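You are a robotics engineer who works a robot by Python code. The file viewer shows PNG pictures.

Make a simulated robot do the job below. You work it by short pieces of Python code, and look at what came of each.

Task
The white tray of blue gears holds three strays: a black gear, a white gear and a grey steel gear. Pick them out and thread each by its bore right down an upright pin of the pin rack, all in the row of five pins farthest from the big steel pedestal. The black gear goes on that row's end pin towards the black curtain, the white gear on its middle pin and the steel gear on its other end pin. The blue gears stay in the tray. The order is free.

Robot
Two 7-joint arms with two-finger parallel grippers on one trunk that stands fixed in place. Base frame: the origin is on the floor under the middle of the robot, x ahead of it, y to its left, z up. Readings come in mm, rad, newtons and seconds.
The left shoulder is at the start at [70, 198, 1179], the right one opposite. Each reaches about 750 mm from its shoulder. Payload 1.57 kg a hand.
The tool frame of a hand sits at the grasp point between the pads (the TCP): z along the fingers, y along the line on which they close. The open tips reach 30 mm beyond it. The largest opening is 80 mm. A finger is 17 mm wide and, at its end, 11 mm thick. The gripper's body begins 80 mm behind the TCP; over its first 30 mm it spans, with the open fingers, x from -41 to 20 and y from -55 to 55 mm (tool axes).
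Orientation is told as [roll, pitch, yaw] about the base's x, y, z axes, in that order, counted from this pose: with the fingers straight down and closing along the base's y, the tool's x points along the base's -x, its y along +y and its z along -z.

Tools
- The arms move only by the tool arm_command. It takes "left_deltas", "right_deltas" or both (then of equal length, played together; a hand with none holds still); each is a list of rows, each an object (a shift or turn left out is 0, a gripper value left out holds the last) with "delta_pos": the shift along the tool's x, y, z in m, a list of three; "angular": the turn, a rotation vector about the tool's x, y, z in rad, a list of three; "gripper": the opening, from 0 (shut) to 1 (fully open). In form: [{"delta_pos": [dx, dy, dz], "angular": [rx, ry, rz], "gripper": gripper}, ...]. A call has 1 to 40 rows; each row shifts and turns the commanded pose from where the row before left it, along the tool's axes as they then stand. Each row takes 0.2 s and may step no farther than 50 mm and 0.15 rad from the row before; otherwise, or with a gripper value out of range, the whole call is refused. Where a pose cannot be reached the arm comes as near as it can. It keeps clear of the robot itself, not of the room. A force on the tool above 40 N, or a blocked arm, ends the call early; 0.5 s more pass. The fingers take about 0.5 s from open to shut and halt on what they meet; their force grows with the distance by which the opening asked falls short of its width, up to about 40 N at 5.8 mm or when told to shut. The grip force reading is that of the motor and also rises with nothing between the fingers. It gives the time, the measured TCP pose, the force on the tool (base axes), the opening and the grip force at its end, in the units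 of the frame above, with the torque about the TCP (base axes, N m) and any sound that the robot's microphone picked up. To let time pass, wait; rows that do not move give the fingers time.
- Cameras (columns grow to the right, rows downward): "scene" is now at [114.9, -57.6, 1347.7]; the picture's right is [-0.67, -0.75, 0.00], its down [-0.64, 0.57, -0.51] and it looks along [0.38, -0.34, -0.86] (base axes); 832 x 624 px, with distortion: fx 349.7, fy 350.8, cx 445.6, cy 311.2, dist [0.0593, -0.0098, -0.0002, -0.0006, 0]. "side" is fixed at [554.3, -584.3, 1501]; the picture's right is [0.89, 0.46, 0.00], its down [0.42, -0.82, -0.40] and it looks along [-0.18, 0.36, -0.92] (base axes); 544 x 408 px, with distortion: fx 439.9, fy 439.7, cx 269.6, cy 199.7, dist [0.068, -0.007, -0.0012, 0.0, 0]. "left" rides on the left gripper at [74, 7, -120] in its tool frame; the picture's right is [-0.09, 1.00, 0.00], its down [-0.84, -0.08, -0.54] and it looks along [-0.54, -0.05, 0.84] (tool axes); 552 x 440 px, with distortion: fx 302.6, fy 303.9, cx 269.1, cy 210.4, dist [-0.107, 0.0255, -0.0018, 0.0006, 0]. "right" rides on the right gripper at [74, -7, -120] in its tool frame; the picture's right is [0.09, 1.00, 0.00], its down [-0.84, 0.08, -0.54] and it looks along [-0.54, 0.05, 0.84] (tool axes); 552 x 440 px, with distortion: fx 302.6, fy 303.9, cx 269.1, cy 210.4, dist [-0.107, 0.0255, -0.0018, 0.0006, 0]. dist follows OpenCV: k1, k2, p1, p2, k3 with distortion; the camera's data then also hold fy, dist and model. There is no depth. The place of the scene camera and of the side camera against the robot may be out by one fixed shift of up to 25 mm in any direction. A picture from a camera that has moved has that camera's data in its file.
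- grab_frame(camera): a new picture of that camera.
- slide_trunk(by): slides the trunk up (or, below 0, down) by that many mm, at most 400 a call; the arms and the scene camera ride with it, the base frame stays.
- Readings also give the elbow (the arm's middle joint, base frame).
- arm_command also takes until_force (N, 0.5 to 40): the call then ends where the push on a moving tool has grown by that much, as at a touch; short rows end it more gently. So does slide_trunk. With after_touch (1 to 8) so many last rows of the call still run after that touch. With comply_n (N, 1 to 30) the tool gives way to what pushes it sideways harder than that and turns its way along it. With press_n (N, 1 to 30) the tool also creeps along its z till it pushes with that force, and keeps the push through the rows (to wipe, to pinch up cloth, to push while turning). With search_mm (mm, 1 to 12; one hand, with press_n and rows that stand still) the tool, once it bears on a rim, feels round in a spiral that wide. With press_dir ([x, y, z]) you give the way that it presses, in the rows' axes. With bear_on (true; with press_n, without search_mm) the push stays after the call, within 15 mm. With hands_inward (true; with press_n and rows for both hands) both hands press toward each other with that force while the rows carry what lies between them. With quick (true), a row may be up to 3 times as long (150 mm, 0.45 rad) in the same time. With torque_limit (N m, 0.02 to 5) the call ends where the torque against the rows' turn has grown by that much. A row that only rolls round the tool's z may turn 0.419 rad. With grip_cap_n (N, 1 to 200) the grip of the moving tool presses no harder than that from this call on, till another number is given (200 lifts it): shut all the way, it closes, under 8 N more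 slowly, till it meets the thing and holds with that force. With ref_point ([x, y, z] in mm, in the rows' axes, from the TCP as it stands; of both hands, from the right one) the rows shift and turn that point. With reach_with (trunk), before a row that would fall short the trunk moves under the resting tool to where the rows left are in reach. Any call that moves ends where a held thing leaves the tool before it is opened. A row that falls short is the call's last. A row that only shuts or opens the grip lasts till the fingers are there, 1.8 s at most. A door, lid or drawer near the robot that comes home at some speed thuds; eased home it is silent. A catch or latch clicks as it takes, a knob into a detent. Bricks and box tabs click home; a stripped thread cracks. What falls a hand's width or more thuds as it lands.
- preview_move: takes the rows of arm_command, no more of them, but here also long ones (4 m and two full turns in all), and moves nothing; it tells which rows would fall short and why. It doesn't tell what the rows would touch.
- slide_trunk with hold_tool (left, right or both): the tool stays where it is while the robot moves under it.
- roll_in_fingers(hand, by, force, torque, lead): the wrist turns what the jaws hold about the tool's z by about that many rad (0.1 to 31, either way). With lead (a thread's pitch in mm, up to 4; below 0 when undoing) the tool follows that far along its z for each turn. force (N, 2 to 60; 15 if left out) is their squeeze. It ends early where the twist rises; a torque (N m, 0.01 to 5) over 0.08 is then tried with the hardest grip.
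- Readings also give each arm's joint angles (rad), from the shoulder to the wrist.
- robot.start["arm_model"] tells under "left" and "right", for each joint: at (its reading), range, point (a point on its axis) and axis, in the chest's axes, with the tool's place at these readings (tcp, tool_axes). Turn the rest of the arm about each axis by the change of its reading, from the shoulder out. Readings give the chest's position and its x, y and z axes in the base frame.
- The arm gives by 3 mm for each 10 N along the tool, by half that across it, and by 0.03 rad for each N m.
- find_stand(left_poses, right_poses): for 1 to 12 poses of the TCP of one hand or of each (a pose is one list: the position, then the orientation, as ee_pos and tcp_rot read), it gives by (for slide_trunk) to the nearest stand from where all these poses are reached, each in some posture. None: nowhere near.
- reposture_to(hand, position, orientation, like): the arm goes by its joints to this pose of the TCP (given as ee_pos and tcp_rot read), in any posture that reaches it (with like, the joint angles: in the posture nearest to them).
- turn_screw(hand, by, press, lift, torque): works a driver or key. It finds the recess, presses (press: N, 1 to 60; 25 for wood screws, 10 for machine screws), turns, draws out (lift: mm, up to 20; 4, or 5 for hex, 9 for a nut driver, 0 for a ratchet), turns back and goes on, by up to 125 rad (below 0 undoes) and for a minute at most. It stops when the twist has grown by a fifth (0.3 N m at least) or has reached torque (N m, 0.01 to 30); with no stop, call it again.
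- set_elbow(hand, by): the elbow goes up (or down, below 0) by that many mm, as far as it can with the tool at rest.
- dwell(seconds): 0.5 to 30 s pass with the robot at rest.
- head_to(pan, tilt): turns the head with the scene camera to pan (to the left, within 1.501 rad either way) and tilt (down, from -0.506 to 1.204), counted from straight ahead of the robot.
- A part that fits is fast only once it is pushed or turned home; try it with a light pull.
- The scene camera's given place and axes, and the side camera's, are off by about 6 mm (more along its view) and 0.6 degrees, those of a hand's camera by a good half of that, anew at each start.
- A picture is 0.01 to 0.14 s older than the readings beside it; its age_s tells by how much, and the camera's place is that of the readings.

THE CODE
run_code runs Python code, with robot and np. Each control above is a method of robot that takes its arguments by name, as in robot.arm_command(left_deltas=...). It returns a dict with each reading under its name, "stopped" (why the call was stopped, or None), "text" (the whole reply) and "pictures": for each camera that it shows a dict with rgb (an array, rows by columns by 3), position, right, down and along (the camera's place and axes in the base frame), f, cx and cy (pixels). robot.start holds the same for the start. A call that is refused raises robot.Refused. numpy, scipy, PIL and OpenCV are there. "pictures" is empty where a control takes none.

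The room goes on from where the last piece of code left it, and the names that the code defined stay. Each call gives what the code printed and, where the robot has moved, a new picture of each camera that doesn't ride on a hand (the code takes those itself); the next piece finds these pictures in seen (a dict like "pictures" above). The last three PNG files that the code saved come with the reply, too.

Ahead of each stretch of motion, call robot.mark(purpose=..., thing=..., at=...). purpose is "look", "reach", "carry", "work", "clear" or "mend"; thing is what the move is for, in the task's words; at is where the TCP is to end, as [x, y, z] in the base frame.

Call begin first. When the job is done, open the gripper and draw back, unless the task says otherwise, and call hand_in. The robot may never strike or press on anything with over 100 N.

Request:
begin()

```text
The code runs in /workdir/runs/start0.
time: 0.0
left_ee_pos: [384.9, -59.0, 927.0]
left_tcp_rot: [0.002, 0.002, 0.002]
left_force: [0.0, -0.7, 0.7]
left_wrist_torque: [-0.03, 0.01, -0.01]
left_finger_gap: 80.3
left_grip_force: 0.1
left_joint angles: [1.026, 0.154, -1.25, 1.848, 1.087, -1.904, 1.525]
left_elbow: [287.8, 210.0, 1058.6]
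right_ee_pos: [276.6, -370.7, 906.5]
right_tcp_rot: [0.004, 0.003, -0.002]
right_force: [0.5, 0.3, -0.2]
right_wrist_torque: [0.02, 0.0, -0.03]
right_finger_gap: 80.0
right_grip_force: 0.0
right_joint angles: [0.175, 2.269, -0.74, 2.513, 1.665, -0.744, 0.571]
right_elbow: [64.3, -402.1, 1326.5]
trunk travel left (down, up): [-753.0, 187.0]
chest position: [3.5, -1.3, 1178.4]
chest axes: [[1.0, 0.0002, -0.0019], [-0.0002, 1.0, 0.0014], [0.0019, -0.0014, 1.0]]
head pan, tilt: [-0.73, 1.03]
at 0 s; pictures: scene, side
```

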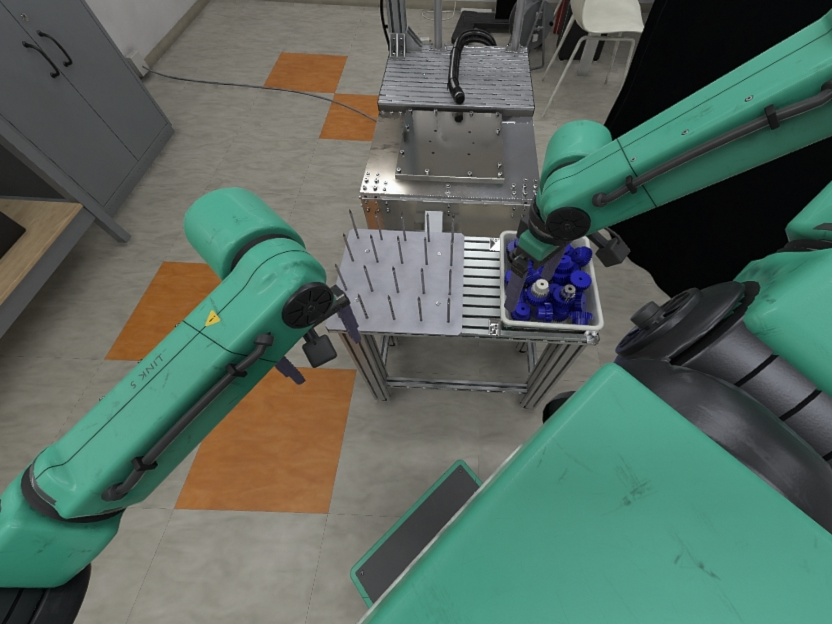

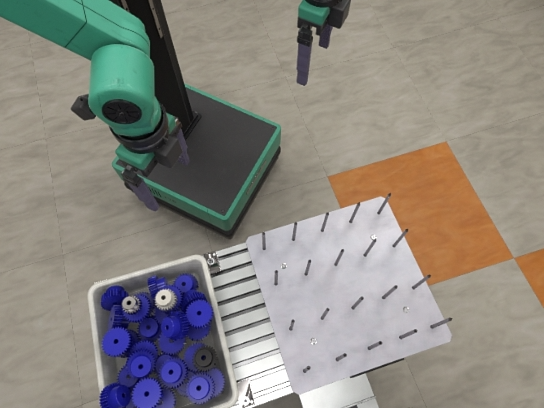

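```python
import cv2, json
from PIL import Image
print(robot.start.keys())
print(robot.start['arm_model'])
P={}
for c in ['scene','side','left','right']:
    r=robot.grab_frame(camera=c)
    P[c]=r['pictures'][c]
    print(c,{k:v for k,v in P[c].items() if k!='rgb'})
def crop(img,x0,y0,x1,y1,s,name):
    im=cv2.resize(np.ascontiguousarray(img[y0:y1,x0:x1]),None,fx=s,fy=s,interpolation=cv2.INTER_CUBIC)
    Image.fromarray(im).save(name)
crop(P['scene']['rgb'],310,190,630,360,4,'a.png')
crop(P['side']['rgb'],70,180,470,408,3,'b.png')
crop(P['right']['rgb'],0,0,552,440,2,'c.png')
```

```text
dict_keys(['stopped', 'text', 'time', 'left_ee_pos', 'left_tcp_rot', 'left_force', 'left_wrist_torque', 'left_finger_gap', 'left_grip_force', 'left_joint angles', 'left_elbow', 'right_ee_pos', 'right_tcp_rot', 'right_force', 'right_wrist_torque', 'right_finger_gap', 'right_grip_force', 'right_joint angles', 'right_elbow', 'trunk travel left (down, up)', 'chest position', 'chest axes', 'head pan, tilt', 'pictures', 'arm_model'])
{'left': {'at': [1.02643, 0.15394, -1.24948, 1.849, 1.08769, -1.90503, 1.52455], 'range': [[-1.15192, 2.96706], [-0.40143, 2.56563], [-2.56563, 2.56563], [0.03491, 2.51327], [-2.86234, 2.86234], [-2.00713, 2.00713], [-3.00197, 3.00197]], 'point': [[67.8, 135.1, 0.2], [67.8, 200.0, 0.2], [131.2, 211.4, -38.1], [287.2, 212.0, -121.9], [316.1, 122.9, -104.0], [382.0, -57.3, -40.0], [382.1, -57.3, -95.0]], 'axis': [[0.0, -1.0, 0.0014], [0.5163, 0.0012, 0.8564], [-0.8463, -0.1526, 0.5104], [-0.4484, -0.3131, -0.8372], [-0.0442, 0.9432, -0.3292], [-0.9989, -0.0475, -0.0022], [-0.0022, 0.0012, 1.0]], 'slides': [False, False, False, False, False, False, False], 'tcp': [382.4, -57.5, -250.0], 'tool_axes': [[-1.0, -0.0013, -0.0022], [-0.0013, 1.0, -0.0012], [0.0022, -0.0012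, -1.0]]}, 'right': {'at': [0.17418, 2.26945, -0.74072, 2.51415, 1.66452, -0.74334, 0.57125], 'range': [[-1.15192, 2.96706], [-0.40143, 2.56563], [-2.56563, 2.56563], [0.03491, 2.51327], [-2.86234, 2.86234], [-2.00713, 2.00713], [-3.00197, 3.00197]], 'point': [[67.8, -131.9, 0.6], [67.8, -196.8, 0.7], [59.3, -254.1, 48.2], [62.3, -399.9, 148.6], [131.0, -389.0, 83.3], [272.7, -366.7, -59.3], [272.8, -366.8, -114.3]], 'axis': [[0.0, -1.0, 0.0014], [-0.9845, -0.0002, -0.1752], [-0.1127, -0.7649, 0.6343], [0.5655, 0.4755, 0.6739], [0.5709, 0.364, -0.7359], [0.5397, -0.8419, 0.0023], [0.0016, -0.0017, -1.0]], 'slides': [False, False, False, False, False, False, False], 'tcp': [273.0, -367.1, -269.3], 'tool_axes': [[-1.0, 0.0011, -0.0016], [0.0011, 1.0, -0.0017], [0.0016, -0.0017, -1.0]]}}
scene {'position': array([ 114.9,  -57.6, 1347.7]), 'right': array([-6.668e-01, -7.452e-01,  2.000e-04]), 'down': array([-0.64  ,  0.5724, -0.5126]), 'along': array([ 0.3818, -0.3419, -0.8586]), 'f': 349.7, 'cx': 445.6, 'cy': 311.2, 'fy': 350.8, 'dist': array([ 0.0593, -0.0098, -0.0002, -0.0006,  0.    ]), 'model': 'radial', 'age_s': 0.017}
side {'position': array([ 554.3, -584.3, 1501. ]), 'right': array([0.8905, 0.455 , 0.    ]), 'down': array([ 0.4172, -0.8164, -0.3993]), 'along': array([-0.1817,  0.3555, -0.9168]), 'f': 439.9, 'cx': 269.6, 'cy': 199.7, 'fy': 439.7, 'dist': array([ 0.068 , -0.007 , -0.0012,  0.    ,  0.    ]), 'model': 'radial', 'age_s': 0.045}
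left {'position': array([ 312.3,  -52.3, 1047.4]), 'right': array([9.060e-02, 9.959e-01, 6.000e-04]), 'down': array([ 0.8389, -0.0767,  0.5389]), 'along': array([ 0.5367, -0.0483, -0.8424]), 'f': 302.6, 'cx': 269.1, 'cy': 210.4, 'fy': 303.9, 'dist': array([-0.107 ,  0.0255, -0.0018,  0.0006,  0.    ]), 'model': 'radial', 'age_s': 0.033}
right {'position': array([ 202.2, -376.6, 1028.5]), 'right': array([-0.0922,  0.9957,  0.0016]), 'down': array([0.8379, 0.0767, 0.5405]), 'along': array([ 0.538 ,  0.0512, -0.8414]), 'f': 302.6, 'cx': 269.1, 'cy': 210.4, 'fy': 303.9, 'dist': array([-0.107 ,  0.0255, -0.0018,  0.0006,  0.    ]), 'model': 'radial', 'age_s': 0.044}
at 0 s; pictures: a.png, b.png, c.png
```

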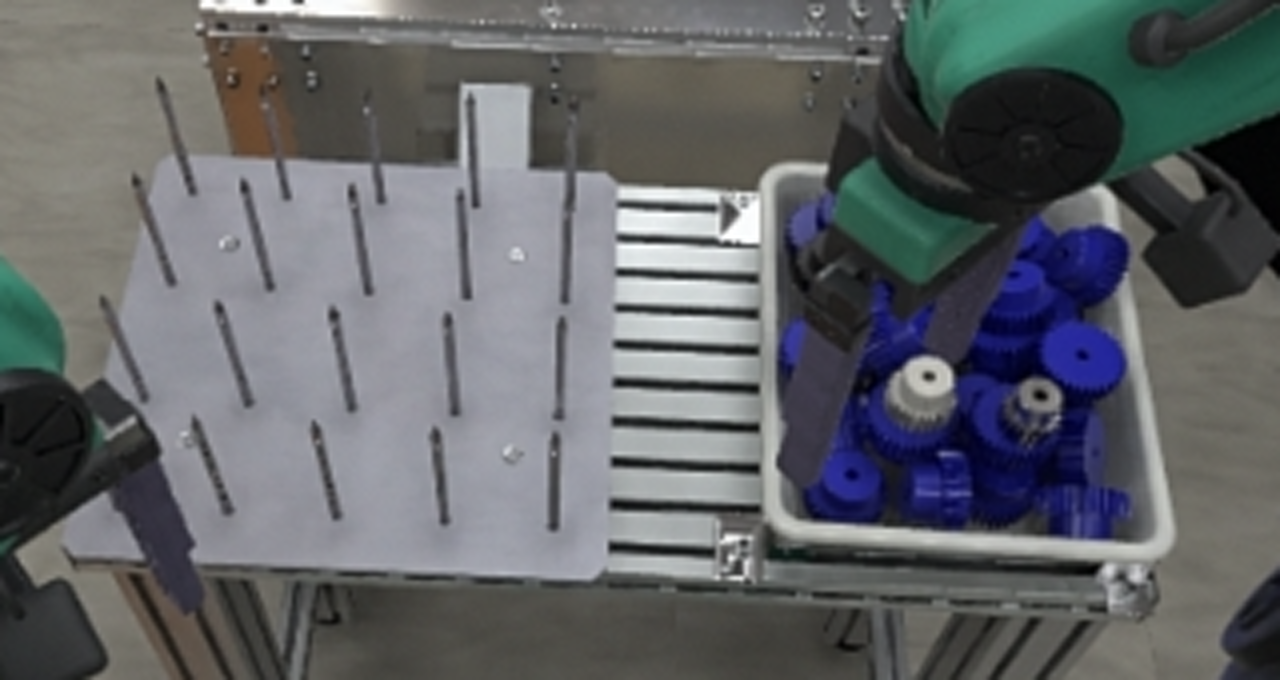

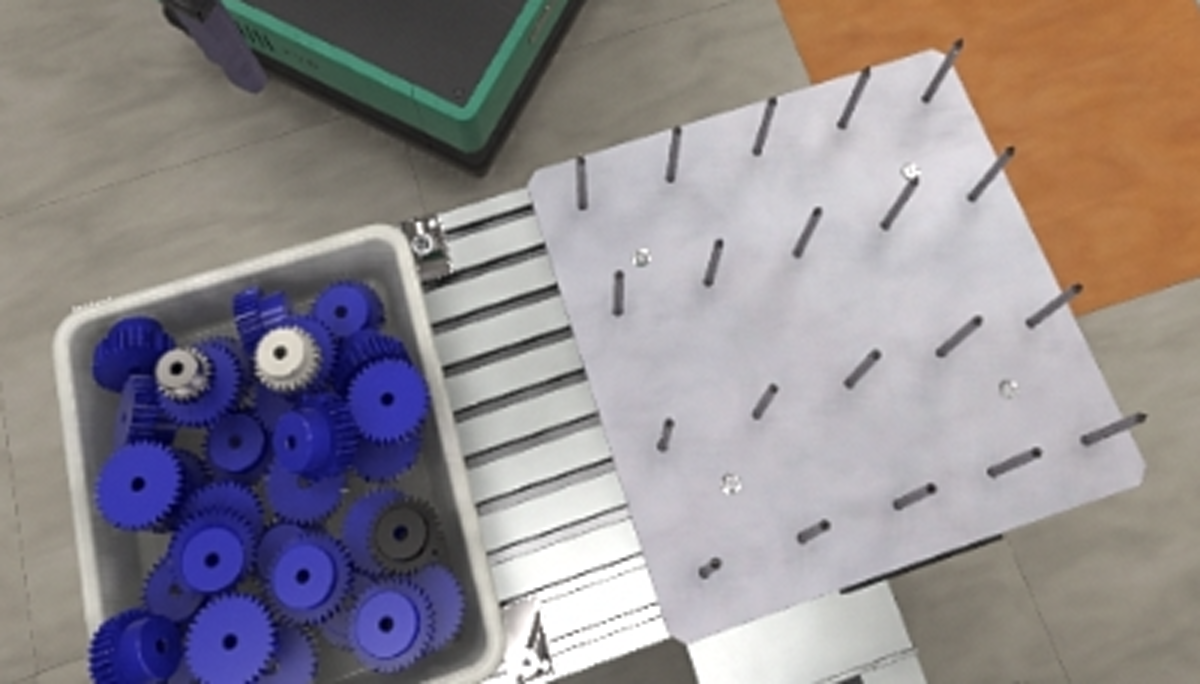

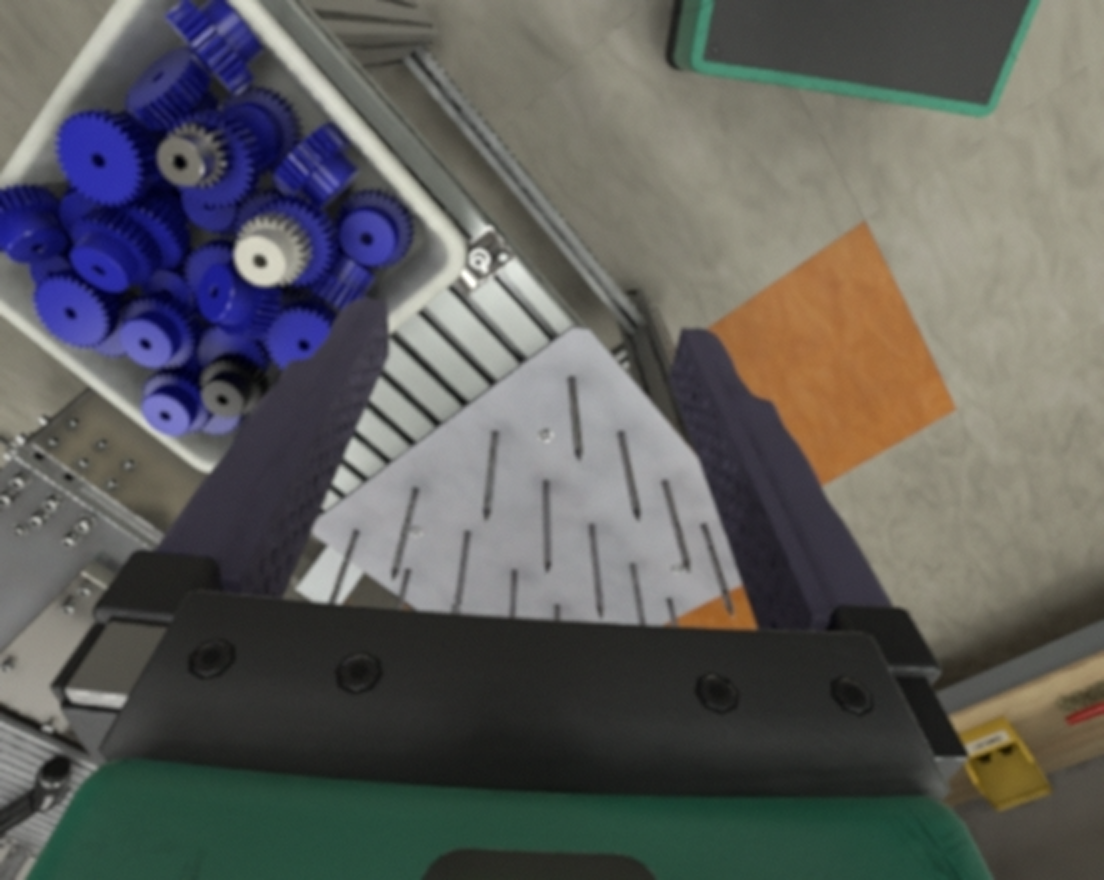

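```python
def gridcrop(img,x0,y0,x1,y1,s,name,step=10,pts=None,gain=1.0):
    im=cv2.resize(np.ascontiguousarray(img[y0:y1,x0:x1]),None,fx=s,fy=s,interpolation=cv2.INTER_CUBIC)
    if gain!=1.0: im=np.clip(255*(im/255.)**(1/gain),0,255).astype(np.uint8)
    im=im.copy()
    for x in range((x0//step+1)*step,x1,step):
        X=int((x-x0+0.5)*s); cv2.line(im,(X,0),(X,8),(255,255,0),1); cv2.putText(im,str(x),(X-12,20),0,0.38,(255,255,0),1)
    for y in range((y0//step+1)*step,y1,step):
        Y=int((y-y0+0.5)*s); cv2.line(im,(0,Y),(8,Y),(255,255,0),1); cv2.putText(im,str(y),(10,Y+4),0,0.38,(255,255,0),1)
    if pts is not None:
        for p in pts:
            cv2.circle(im,(int(round((p[0]-x0+0.5)*s)),int(round((p[1]-y0+0.5)*s))),2,(255,0,0),-1)
    if name: Image.fromarray(im).save(name)
    return im
def Kof(c): return np.array([[c['f'],0,c['cx']],[0,c['fy'],c['cy']],[0,0,1.]])
def Rof(c):
    R=np.array([c['right'],c['down'],c['along']],float); U,_,V=np.linalg.svd(R); return U@V
def proj(c,X):
    X=np.atleast_2d(np.array(X,float)); Xc=(X-c['position'])@Rof(c).T
    uv,_=cv2.projectPoints(Xc,np.zeros(3),np.zeros(3),Kof(c),np.array(c['dist'],float)); return uv.reshape(-1,2)
def ray(c,uv):
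    n=cv2.undistortPointsIter(np.array([[uv]],float),Kof(c),np.array(c['dist'],float),None,None,(3,50,1e-9)).ravel()
    d=Rof(c).T@np.array([n[0],n[1],1]); return np.array(c['position'],float),d/np.linalg.norm(d)
def tri(obs):
    A=np.zeros((3,3));b=np.zeros(3);rs=[ray(c,uv) for c,uv in obs]
    for o,d in rs:
        M=np.eye(3)-np.outer(d,d);A+=M;b+=M@o
    X=np.linalg.solve(A,b)
    return X,[float(np.linalg.norm(np.cross(X-o,d))) for o,d in rs]
def onz(c,uv,z):
    o,d=ray(c,uv); return o+d*(z-o[2])/d[2]
crop(P['left']['rgb'],0,0,552,440,2,'a.png')
gridcrop(P['right']['rgb'],160,150,390,320,5,'b.png')
gridcrop(P['right']['rgb'],50,40,210,230,6,'c.png')
```

```text
at 0 s; pictures: a.png, b.png, c.png
```

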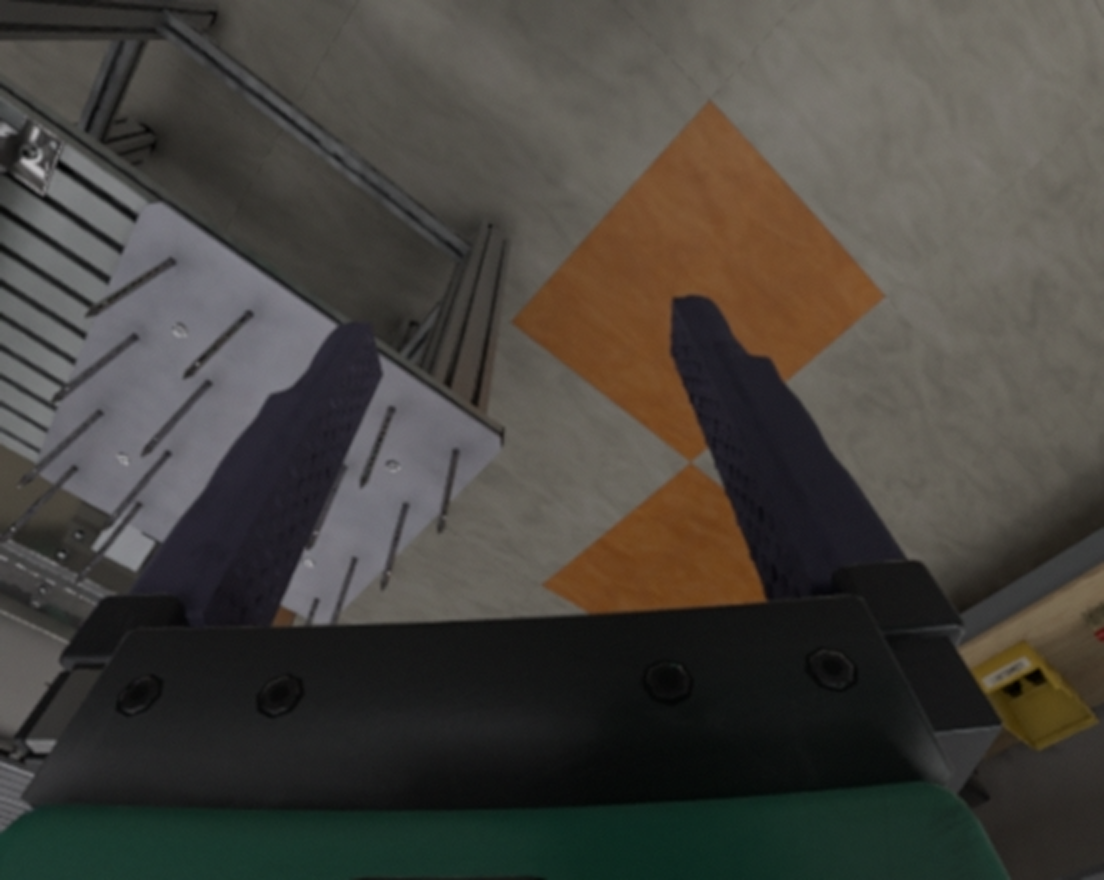

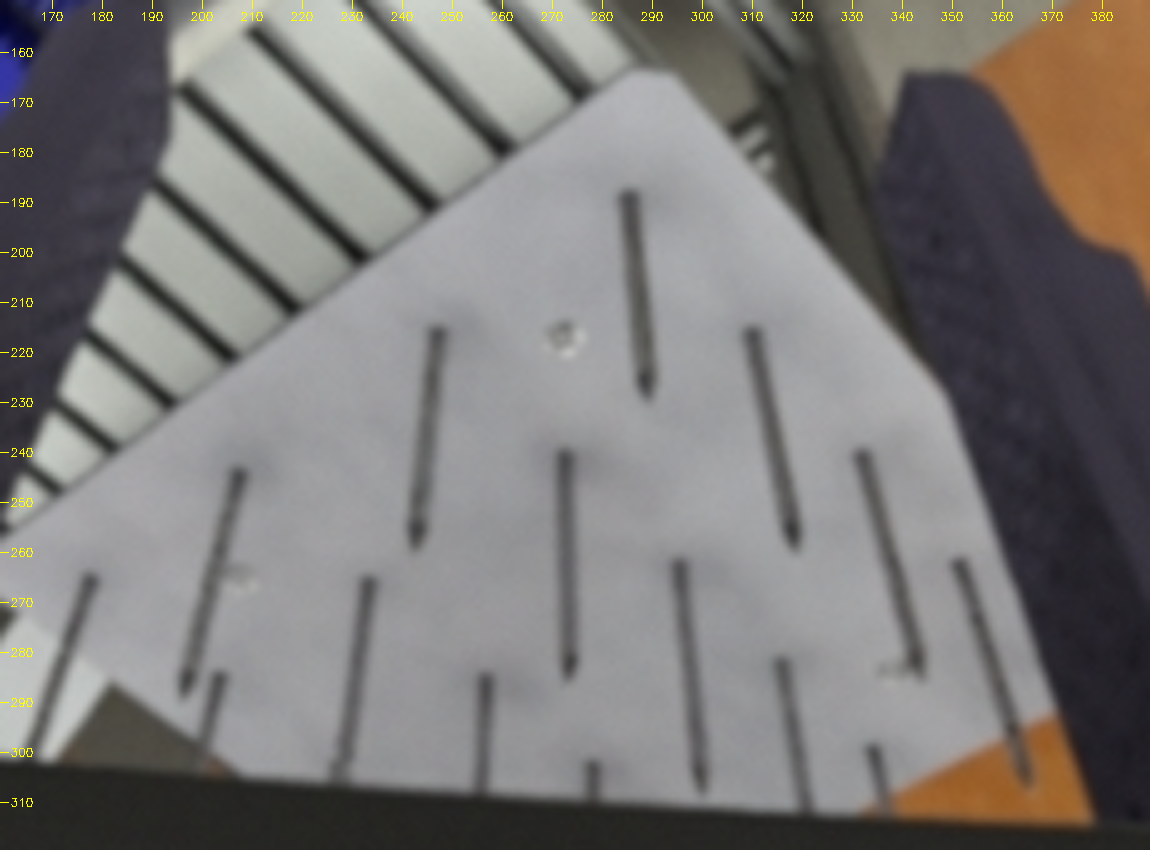

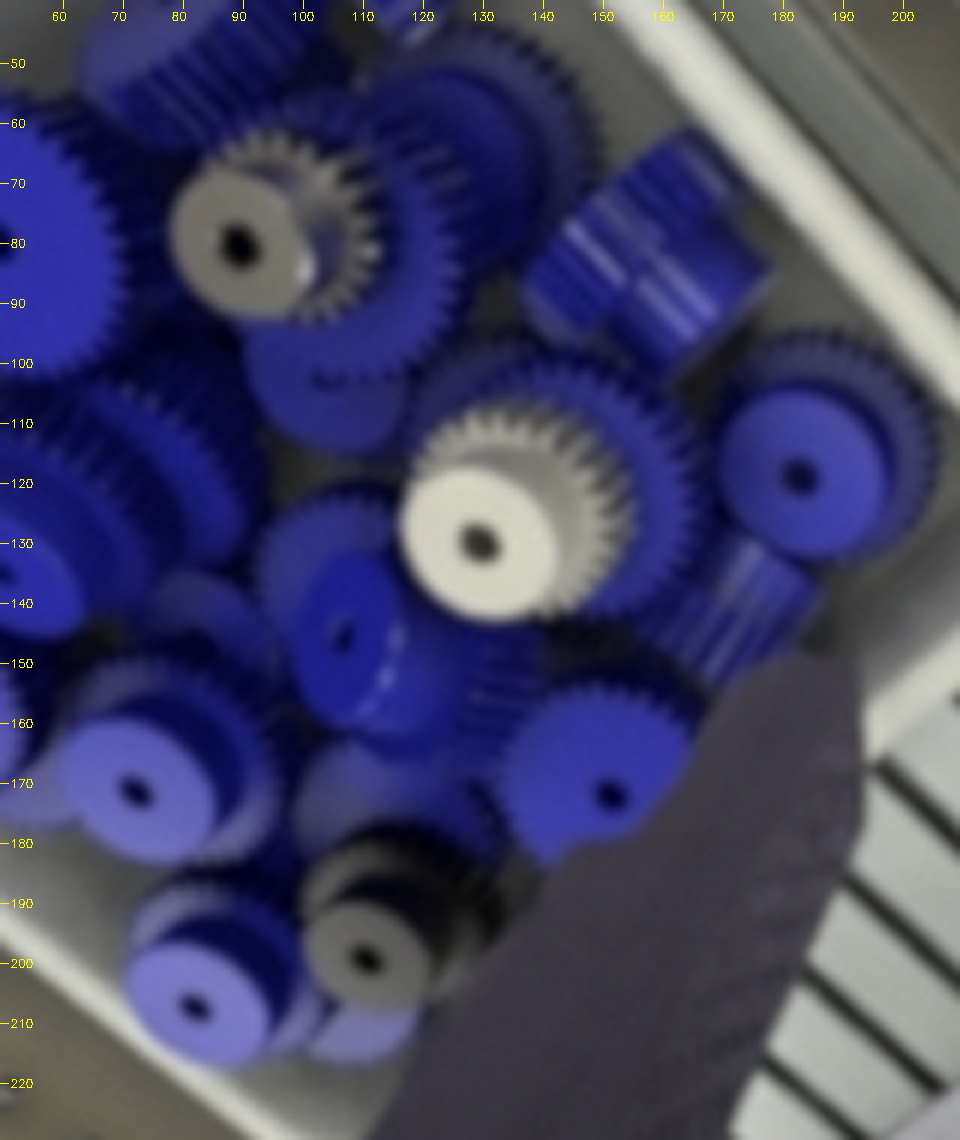

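```python
gridcrop(P['left']['rgb'],0,90,260,320,5,'a.png')
gridcrop(P['side']['rgb'],240,185,460,400,5,'b.png')
gridcrop(P['scene']['rgb'],320,200,480,340,8,'c.png')
```

```text
at 0 s; pictures: a.png, b.png, c.png
```

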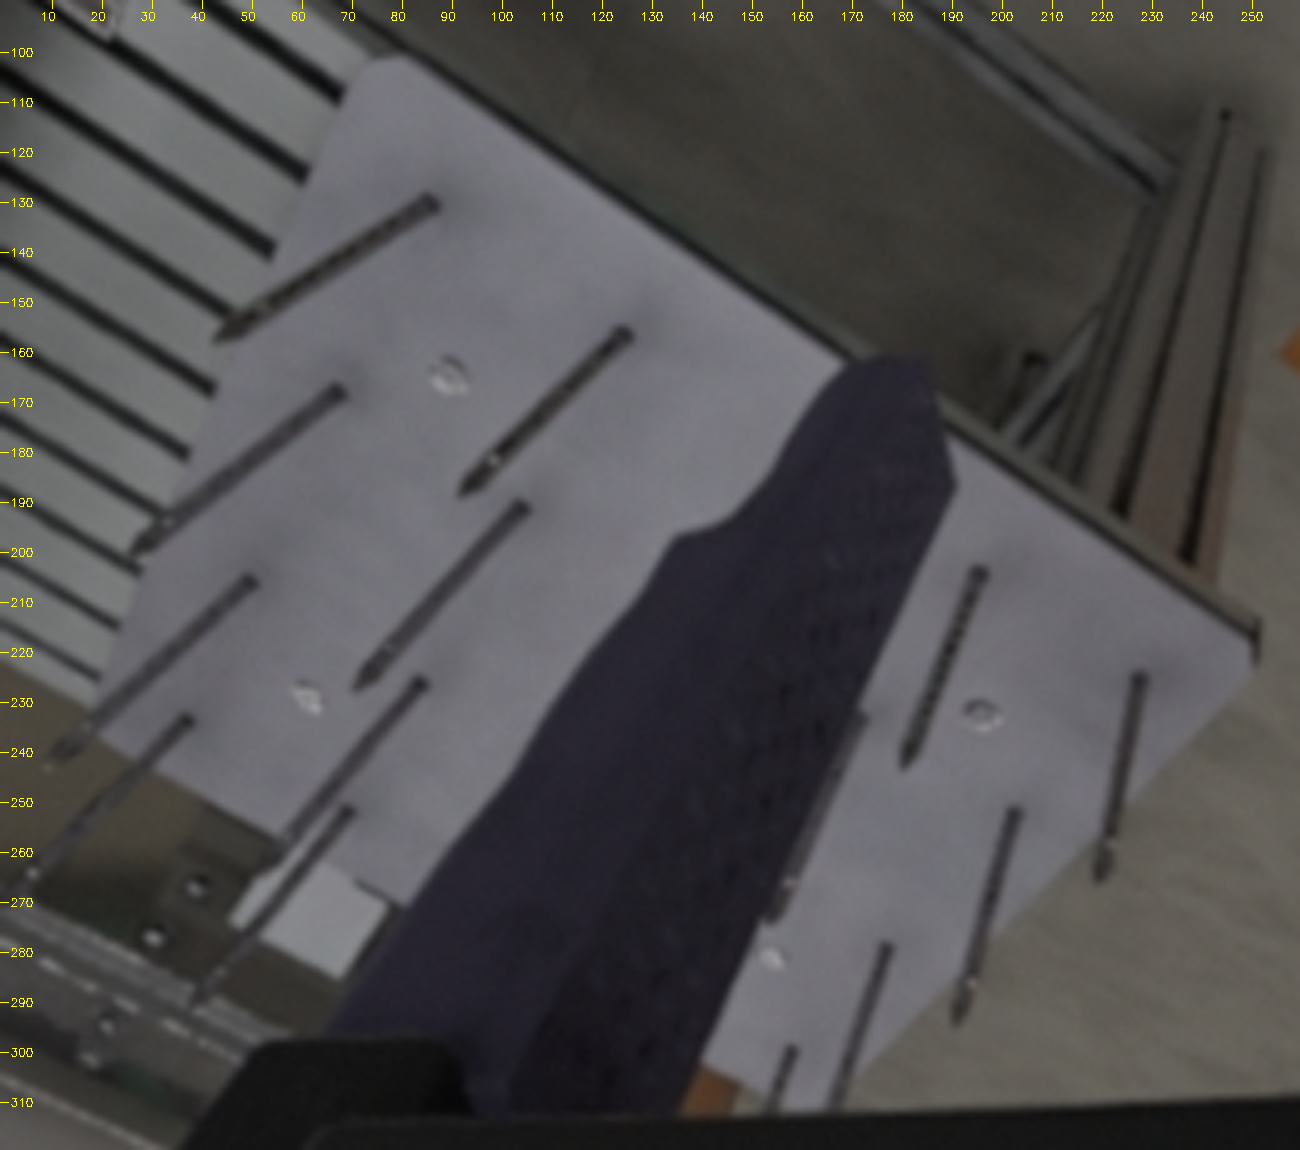

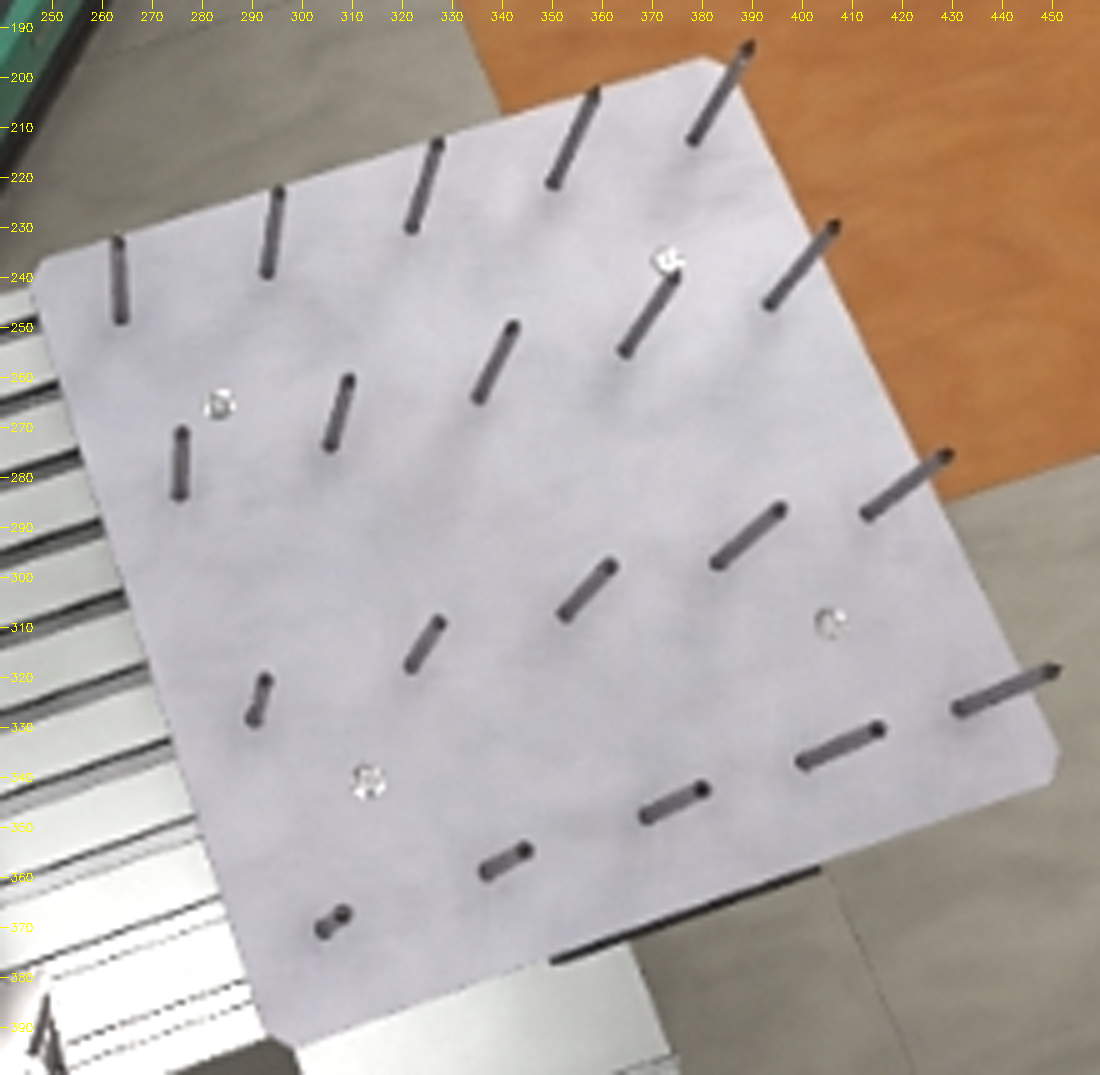

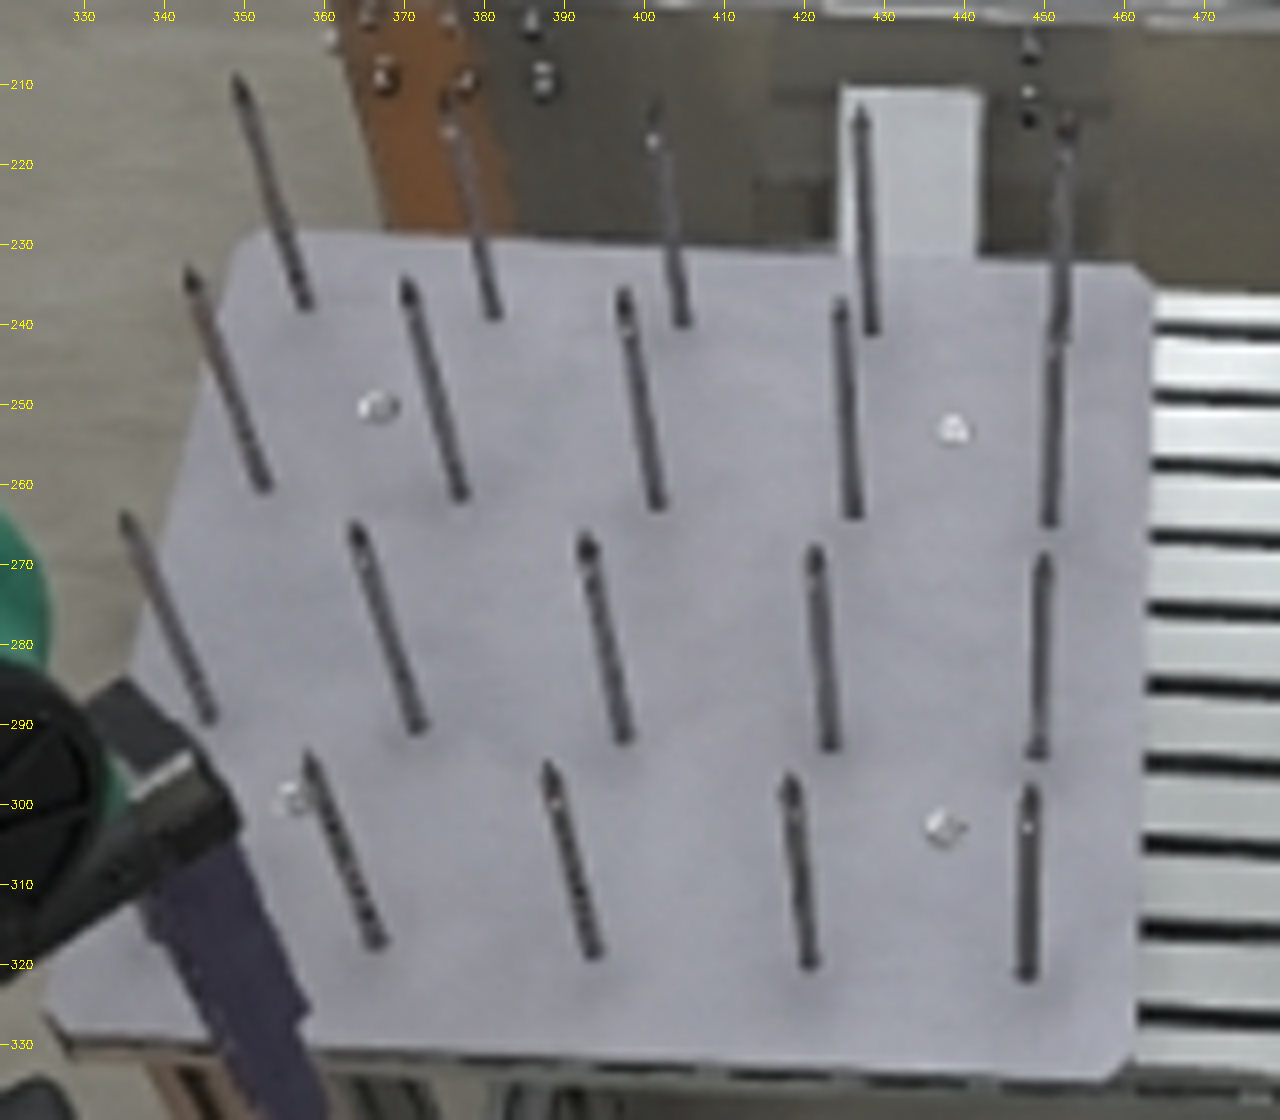

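```python
from scipy.spatial.transform import Rotation as Rot
from scipy.optimize import least_squares
np.set_printoptions(precision=2,suppress=True,linewidth=150)
R0=np.diag([-1.,1,-1])
def Rtool(rpy): return Rot.from_euler('xyz',rpy).as_matrix()@R0
def rpy_of(R): return Rot.from_matrix(R@R0.T).as_euler('xyz')
V={}  # views
def addview(name,cam,c,st):
    V[name]=dict(cam=cam,c=c,obs={})
    if cam in('left','right'):
        V[name]['p']=np.array(st[cam+'_ee_pos'],float); V[name]['R']=Rtool(st[cam+'_tcp_rot'])
for c in P: addview(c+'0',c,P[c],robot.start)
def addobs(name,x0,y0,s,d):
    for k,(X,Y) in d.items(): V[name]['obs'][k]=np.array([X/s-0.5+x0,Y/s-0.5+y0])
addobs('right0',160,150,5,dict(b00=(629,197),b01=(753,334),b02=(862,457),b03=(959,566),b10=(438,334),b11=(565,457),b12=(680,567),b13=(782,665),b14=(873,751),b20=(239,474),b21=(369,583),b22=(486,681),b23=(593,767),b30=(91,580),b31=(219,679),
 t00=(648,404),t01=(796,553),t02=(921,683),t03=(1030,792),t10=(415,553),t11=(570,685),t12=(702,797),t20=(184,701),s0=(565,339),s1=(238,581),s2=(893,668)))
addobs('left0',0,90,5,dict(b00=(430,203),b01=(623,334),b03=(979,574),b04=(1140,679),b10=(337,392),b11=(521,508),b14=(1015,813),b20=(250,581),b21=(421,684),b24=(886,948),b30=(186,721),b31=(347,811),b34=(791,1051),
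 t00=(213,344),t01=(458,497),t03=(903,771),t04=(1100,884),t10=(130,556),t11=(353,692),t14=(956,1026),t20=(47,764),s0=(449,375),s1=(306,698),s2=(982,715),s3=(770,957)))
addobs('side0',240,185,5,dict(b00=(122,318),b01=(267,272),b02=(412,228),b03=(553,184),b04=(693,140),b10=(180,494),b11=(330,446),b12=(479,398),b13=(625,352),b14=(769,305),b20=(254,719),b21=(411,667),b22=(565,615),b23=(717,564),b24=(867,514),b30=(322,930),b31=(486,872),b32=(646,817),b33=(804,763),b34=(959,710),
 t00=(118,239),t01=(279,189),t02=(438,140),t03=(596,90),t04=(751,43),t10=(182,431),t11=(349,378),t12=(514,326),t13=(676,274),t14=(836,224),t20=(266,679),t21=(440,621),t22=(612,565),t23=(782,508),t24=(949,454),t30=(343,914),t31=(526,850),t32=(704,789),t33=(880,729),t34=(1056,669),s0=(220,404),s1=(368,781),s2=(668,260),s3=(830,622)))
addobs('scene0',320,200,8,dict(b00=(1026,973),b01=(809,962),b02=(594,952),b03=(377,942),b10=(1038,753),b11=(830,745),b12=(624,736),b13=(417,727),b14=(209,718),b20=(1050,521),b21=(854,512),b22=(657,504),b23=(460,495),b24=(263,486),b31=(871,329),b32=(682,322),b33=(493,313),b34=(305,304),
 t00=(1031,781),t01=(789,770),t02=(547,760),t03=(307,749),t10=(1045,550),t11=(815,541),t12=(585,531),t13=(355,519),t14=(124,509),t21=(840,296),t22=(623,285),t23=(406,276),t24=(190,265),t31=(861,103),t34=(237,73),s0=(944,828),s1=(953,430),s2=(291,799),s3=(378,407)))
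addobs('right0',50,40,6,dict(steel=(239,247),white=(480,543),black=(367,960),g1=(799,477),g2=(611,796),g3=(137,792),g4=(195,1007)))
addobs('side0',70,180,3,dict(steel=(176,369),white=(280,353),black=(400,533),g1=(341,312),g2=(387,399),g3=(302,576),g4=(386,625)))
addobs('scene0',310,190,4,dict(white=(929,376),steel=(1040,397),g1=(852,475)))
CAMS=['scene','side','left','right']
def corr(v,e,ev=None):
    c=dict(v['c']); R=Rof(c)
    # e: error in the camera's own axes
    pos=c['position']+R.T@e[:3]; R2=Rot.from_rotvec(e[3:6]*1e-3).as_matrix()@R
    if ev is not None:
        pos=pos+ev[:3]; R2=Rot.from_rotvec(ev[3:]*1e-3).as_matrix()@R2
    c['position']=pos;c['right'],c['down'],c['along']=R2
    return c
def BA(verbose=True):
    global E,X
    names=sorted({k for v in V.values() for k in v['obs']})
    names=[n for n in names if sum(n in v['obs'] for v in V.values())>=2]
    X0=np.array([tri([(v['c'],v['obs'][n]) for v in V.values() if n in v['obs']])[0] for n in names])
    idx={n:i for i,n in enumerate(names)}
    def f(x,rep=False):
        E=x[:24].reshape(4,6);Xs=x[24:].reshape(-1,3);r=[]
        for vn,v in V.items():
            ks=[k for k in v['obs'] if k in idx]
            if not ks: continue
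            c=corr(v,E[CAMS.index(v['cam'])])
            d=proj(c,Xs[[idx[k] for k in ks]])-np.array([v['obs'][k] for k in ks])
            if rep: print(vn,'rms',np.sqrt((d**2).mean()),'max',np.abs(d).max())
            r.append(d.ravel()/0.4)
        for i in range(4):
            r.append(E[i,:3]/(14 if i<2 else 2.2)); r.append(E[i,3:]/(7 if i<2 else 4))
        bz=np.array([Xs[idx[n],2] for n in names if n[0]=='b' and n[1].isdigit()]); r.append((bz-bz.mean())/0.3)
        tz=np.array([Xs[idx[n],2] for n in names if n[0]=='t' and n[1].isdigit()]); r.append((tz-tz.mean())/0.3)
        for n in names:
            if n[0]=='t' and 'b'+n[1:] in idx: r.append((Xs[idx[n],:2]-Xs[idx['b'+n[1:]],:2])/0.2)
        return np.concatenate(r)
    s=least_squares(f,np.r_[np.zeros(24),X0.ravel()],loss='soft_l1',f_scale=2)
    f(s.x,verbose);E=s.x[:24].reshape(4,6);X=dict(zip(names,s.x[24:].reshape(-1,3)))
    if verbose: print(E)
BA()
for n in X: print(n,X[n])
```

```text
scene0 rms 0.1659371968937507 max 0.6690038822256952
side0 rms 0.139334814138312 max 0.4964589238095982
left0 rms 0.17593614999340867 max 0.5593804306204504
right0 rms 0.19912437270773253 max 0.8664157562475907
[[-14.62  -4.83  -4.47  -1.99 -11.79  -2.89]
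 [ 11.32 -16.89  -4.17   0.37   3.39  -5.18]
 [ -1.02   1.14   1.78  -1.47  -2.81   5.86]
 [  0.77  -1.56  -1.51   7.26   0.66   0.44]]
b00 [ 419.7 -330.8  629.7]
b01 [ 465.17 -285.32  629.76]
b02 [ 511.17 -239.96  629.78]
b03 [ 556.89 -194.36  629.84]
b04 [ 602.2  -148.49  629.84]
b10 [ 474.19 -385.57  629.83]
b11 [ 519.97 -340.2   629.77]
b12 [ 565.77 -294.79  629.82]
b13 [ 611.37 -249.33  629.84]
b14 [ 656.94 -203.59  629.84]
b20 [ 538.47 -450.2   629.76]
b21 [ 584.51 -404.97  629.79]
b22 [ 630.26 -359.61  629.83]
b23 [ 675.81 -313.86  629.83]
b24 [ 721.3  -268.59  629.82]
b30 [ 593.74 -506.24  629.78]
b31 [ 639.68 -460.69  629.89]
b32 [ 685.74 -414.96  629.81]
b33 [ 731.64 -369.38  629.81]
b34 [ 776.93 -324.13  629.89]
black [ 424.09 -570.64  687.78]
g1 [ 316.55 -472.49  658.19]
g2 [ 378.   -508.64  688.26]
g3 [ 385.68 -615.38  687.61]
g4 [ 441.67 -616.23  686.68]
s0 [ 472.07 -345.25  630.65]
s1 [ 587.11 -451.63  630.87]
s2 [ 612.99 -205.24  629.69]
s3 [ 722.35 -315.53  631.25]
steel [ 264.88 -550.78  717.88]
t00 [ 419.81 -330.83  731.35]
t01 [ 465.24 -285.35  731.27]
t02 [ 511.19 -239.99  731.23]
t03 [ 556.89 -194.36  731.19]
t04 [ 602.17 -148.48  731.07]
t10 [ 474.22 -385.53  731.07]
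t11 [ 519.98 -340.21  731.28]
t12 [ 565.76 -294.83  731.18]
t13 [ 611.35 -249.36  731.15]
t14 [ 656.91 -203.62  731.06]
t20 [ 538.48 -450.15  731.12]
t21 [ 584.49 -404.97  731.16]
t22 [ 630.25 -359.64  731.16]
t23 [ 675.79 -313.88  731.15]
t24 [ 721.28 -268.63  731.13]
t31 [ 639.67 -460.67  731.22]
t34 [ 776.9  -324.13  731.2 ]
white [ 313.98 -515.91  717.74]
at 0 s; pictures: none, as the robot has not moved
```

```python
def C(n): return corr(V[n],E[CAMS.index(V[n]['cam'])])
def ortho(c,cx,cy,z,half,s,circles=(),gain=1.3,step=10):
    n=int(2*half*s); u=(np.arange(n)+0.5)/s-half
    xx,yy=np.meshgrid(cx+u,cy-u)
    uv=proj(c,np.c_[xx.ravel(),yy.ravel(),np.full(n*n,z)]).astype(np.float32).reshape(n,n,2)
    im=cv2.remap(c['rgb'],uv[...,0],uv[...,1],cv2.INTER_CUBIC)
    im=np.clip(255*(im/255.)**(1/gain),0,255).astype(np.uint8).copy()
    for x in range(int(np.ceil((cx-half)/step))*step,int(cx+half),step):
        Xp=int((x-cx+half)*s); cv2.line(im,(Xp,0),(Xp,6),(255,255,0),1); cv2.putText(im,str(x),(Xp-12,18),0,0.35,(255,255,0),1)
    for y in range(int(np.ceil((cy-half)/step))*step,int(cy+half),step):
        Yp=int((cy+half-y)*s); cv2.line(im,(0,Yp),(6,Yp),(255,255,0),1); cv2.putText(im,str(y),(8,Yp+4),0,0.35,(255,255,0),1)
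    for (x,y,r) in circles:
        cv2.circle(im,(int(((x-cx+half)*s-0.5)*16),int(((cy+half-y)*s-0.5)*16)),int(r*s*16),(255,0,0),1,cv2.LINE_AA,4)
    return im
Image.fromarray(ortho(C('side0'),350,-570,688,170,3.2,step=20)).save('a.png')
rows=[]
for vn in ['right0','side0']:
    rows.append(np.hstack([ortho(C(vn),*X[g],35,6,circles=[(*X[g][:2],r) for r in (4,rr)]) for g,rr in [('steel',12),('white',14),('black',15)]]))
Image.fromarray(np.vstack(rows)).save('b.png')
rows=[]
for z in (695,705,715):
    rows.append(np.hstack([ortho(C(vn),350,-570,z,190,1.1,step=50) for vn in ['right0','side0','scene0']]))
Image.fromarray(np.vstack(rows)).save('c.png')
```

```text
at 0 s; pictures: a.png, b.png, c.png
```

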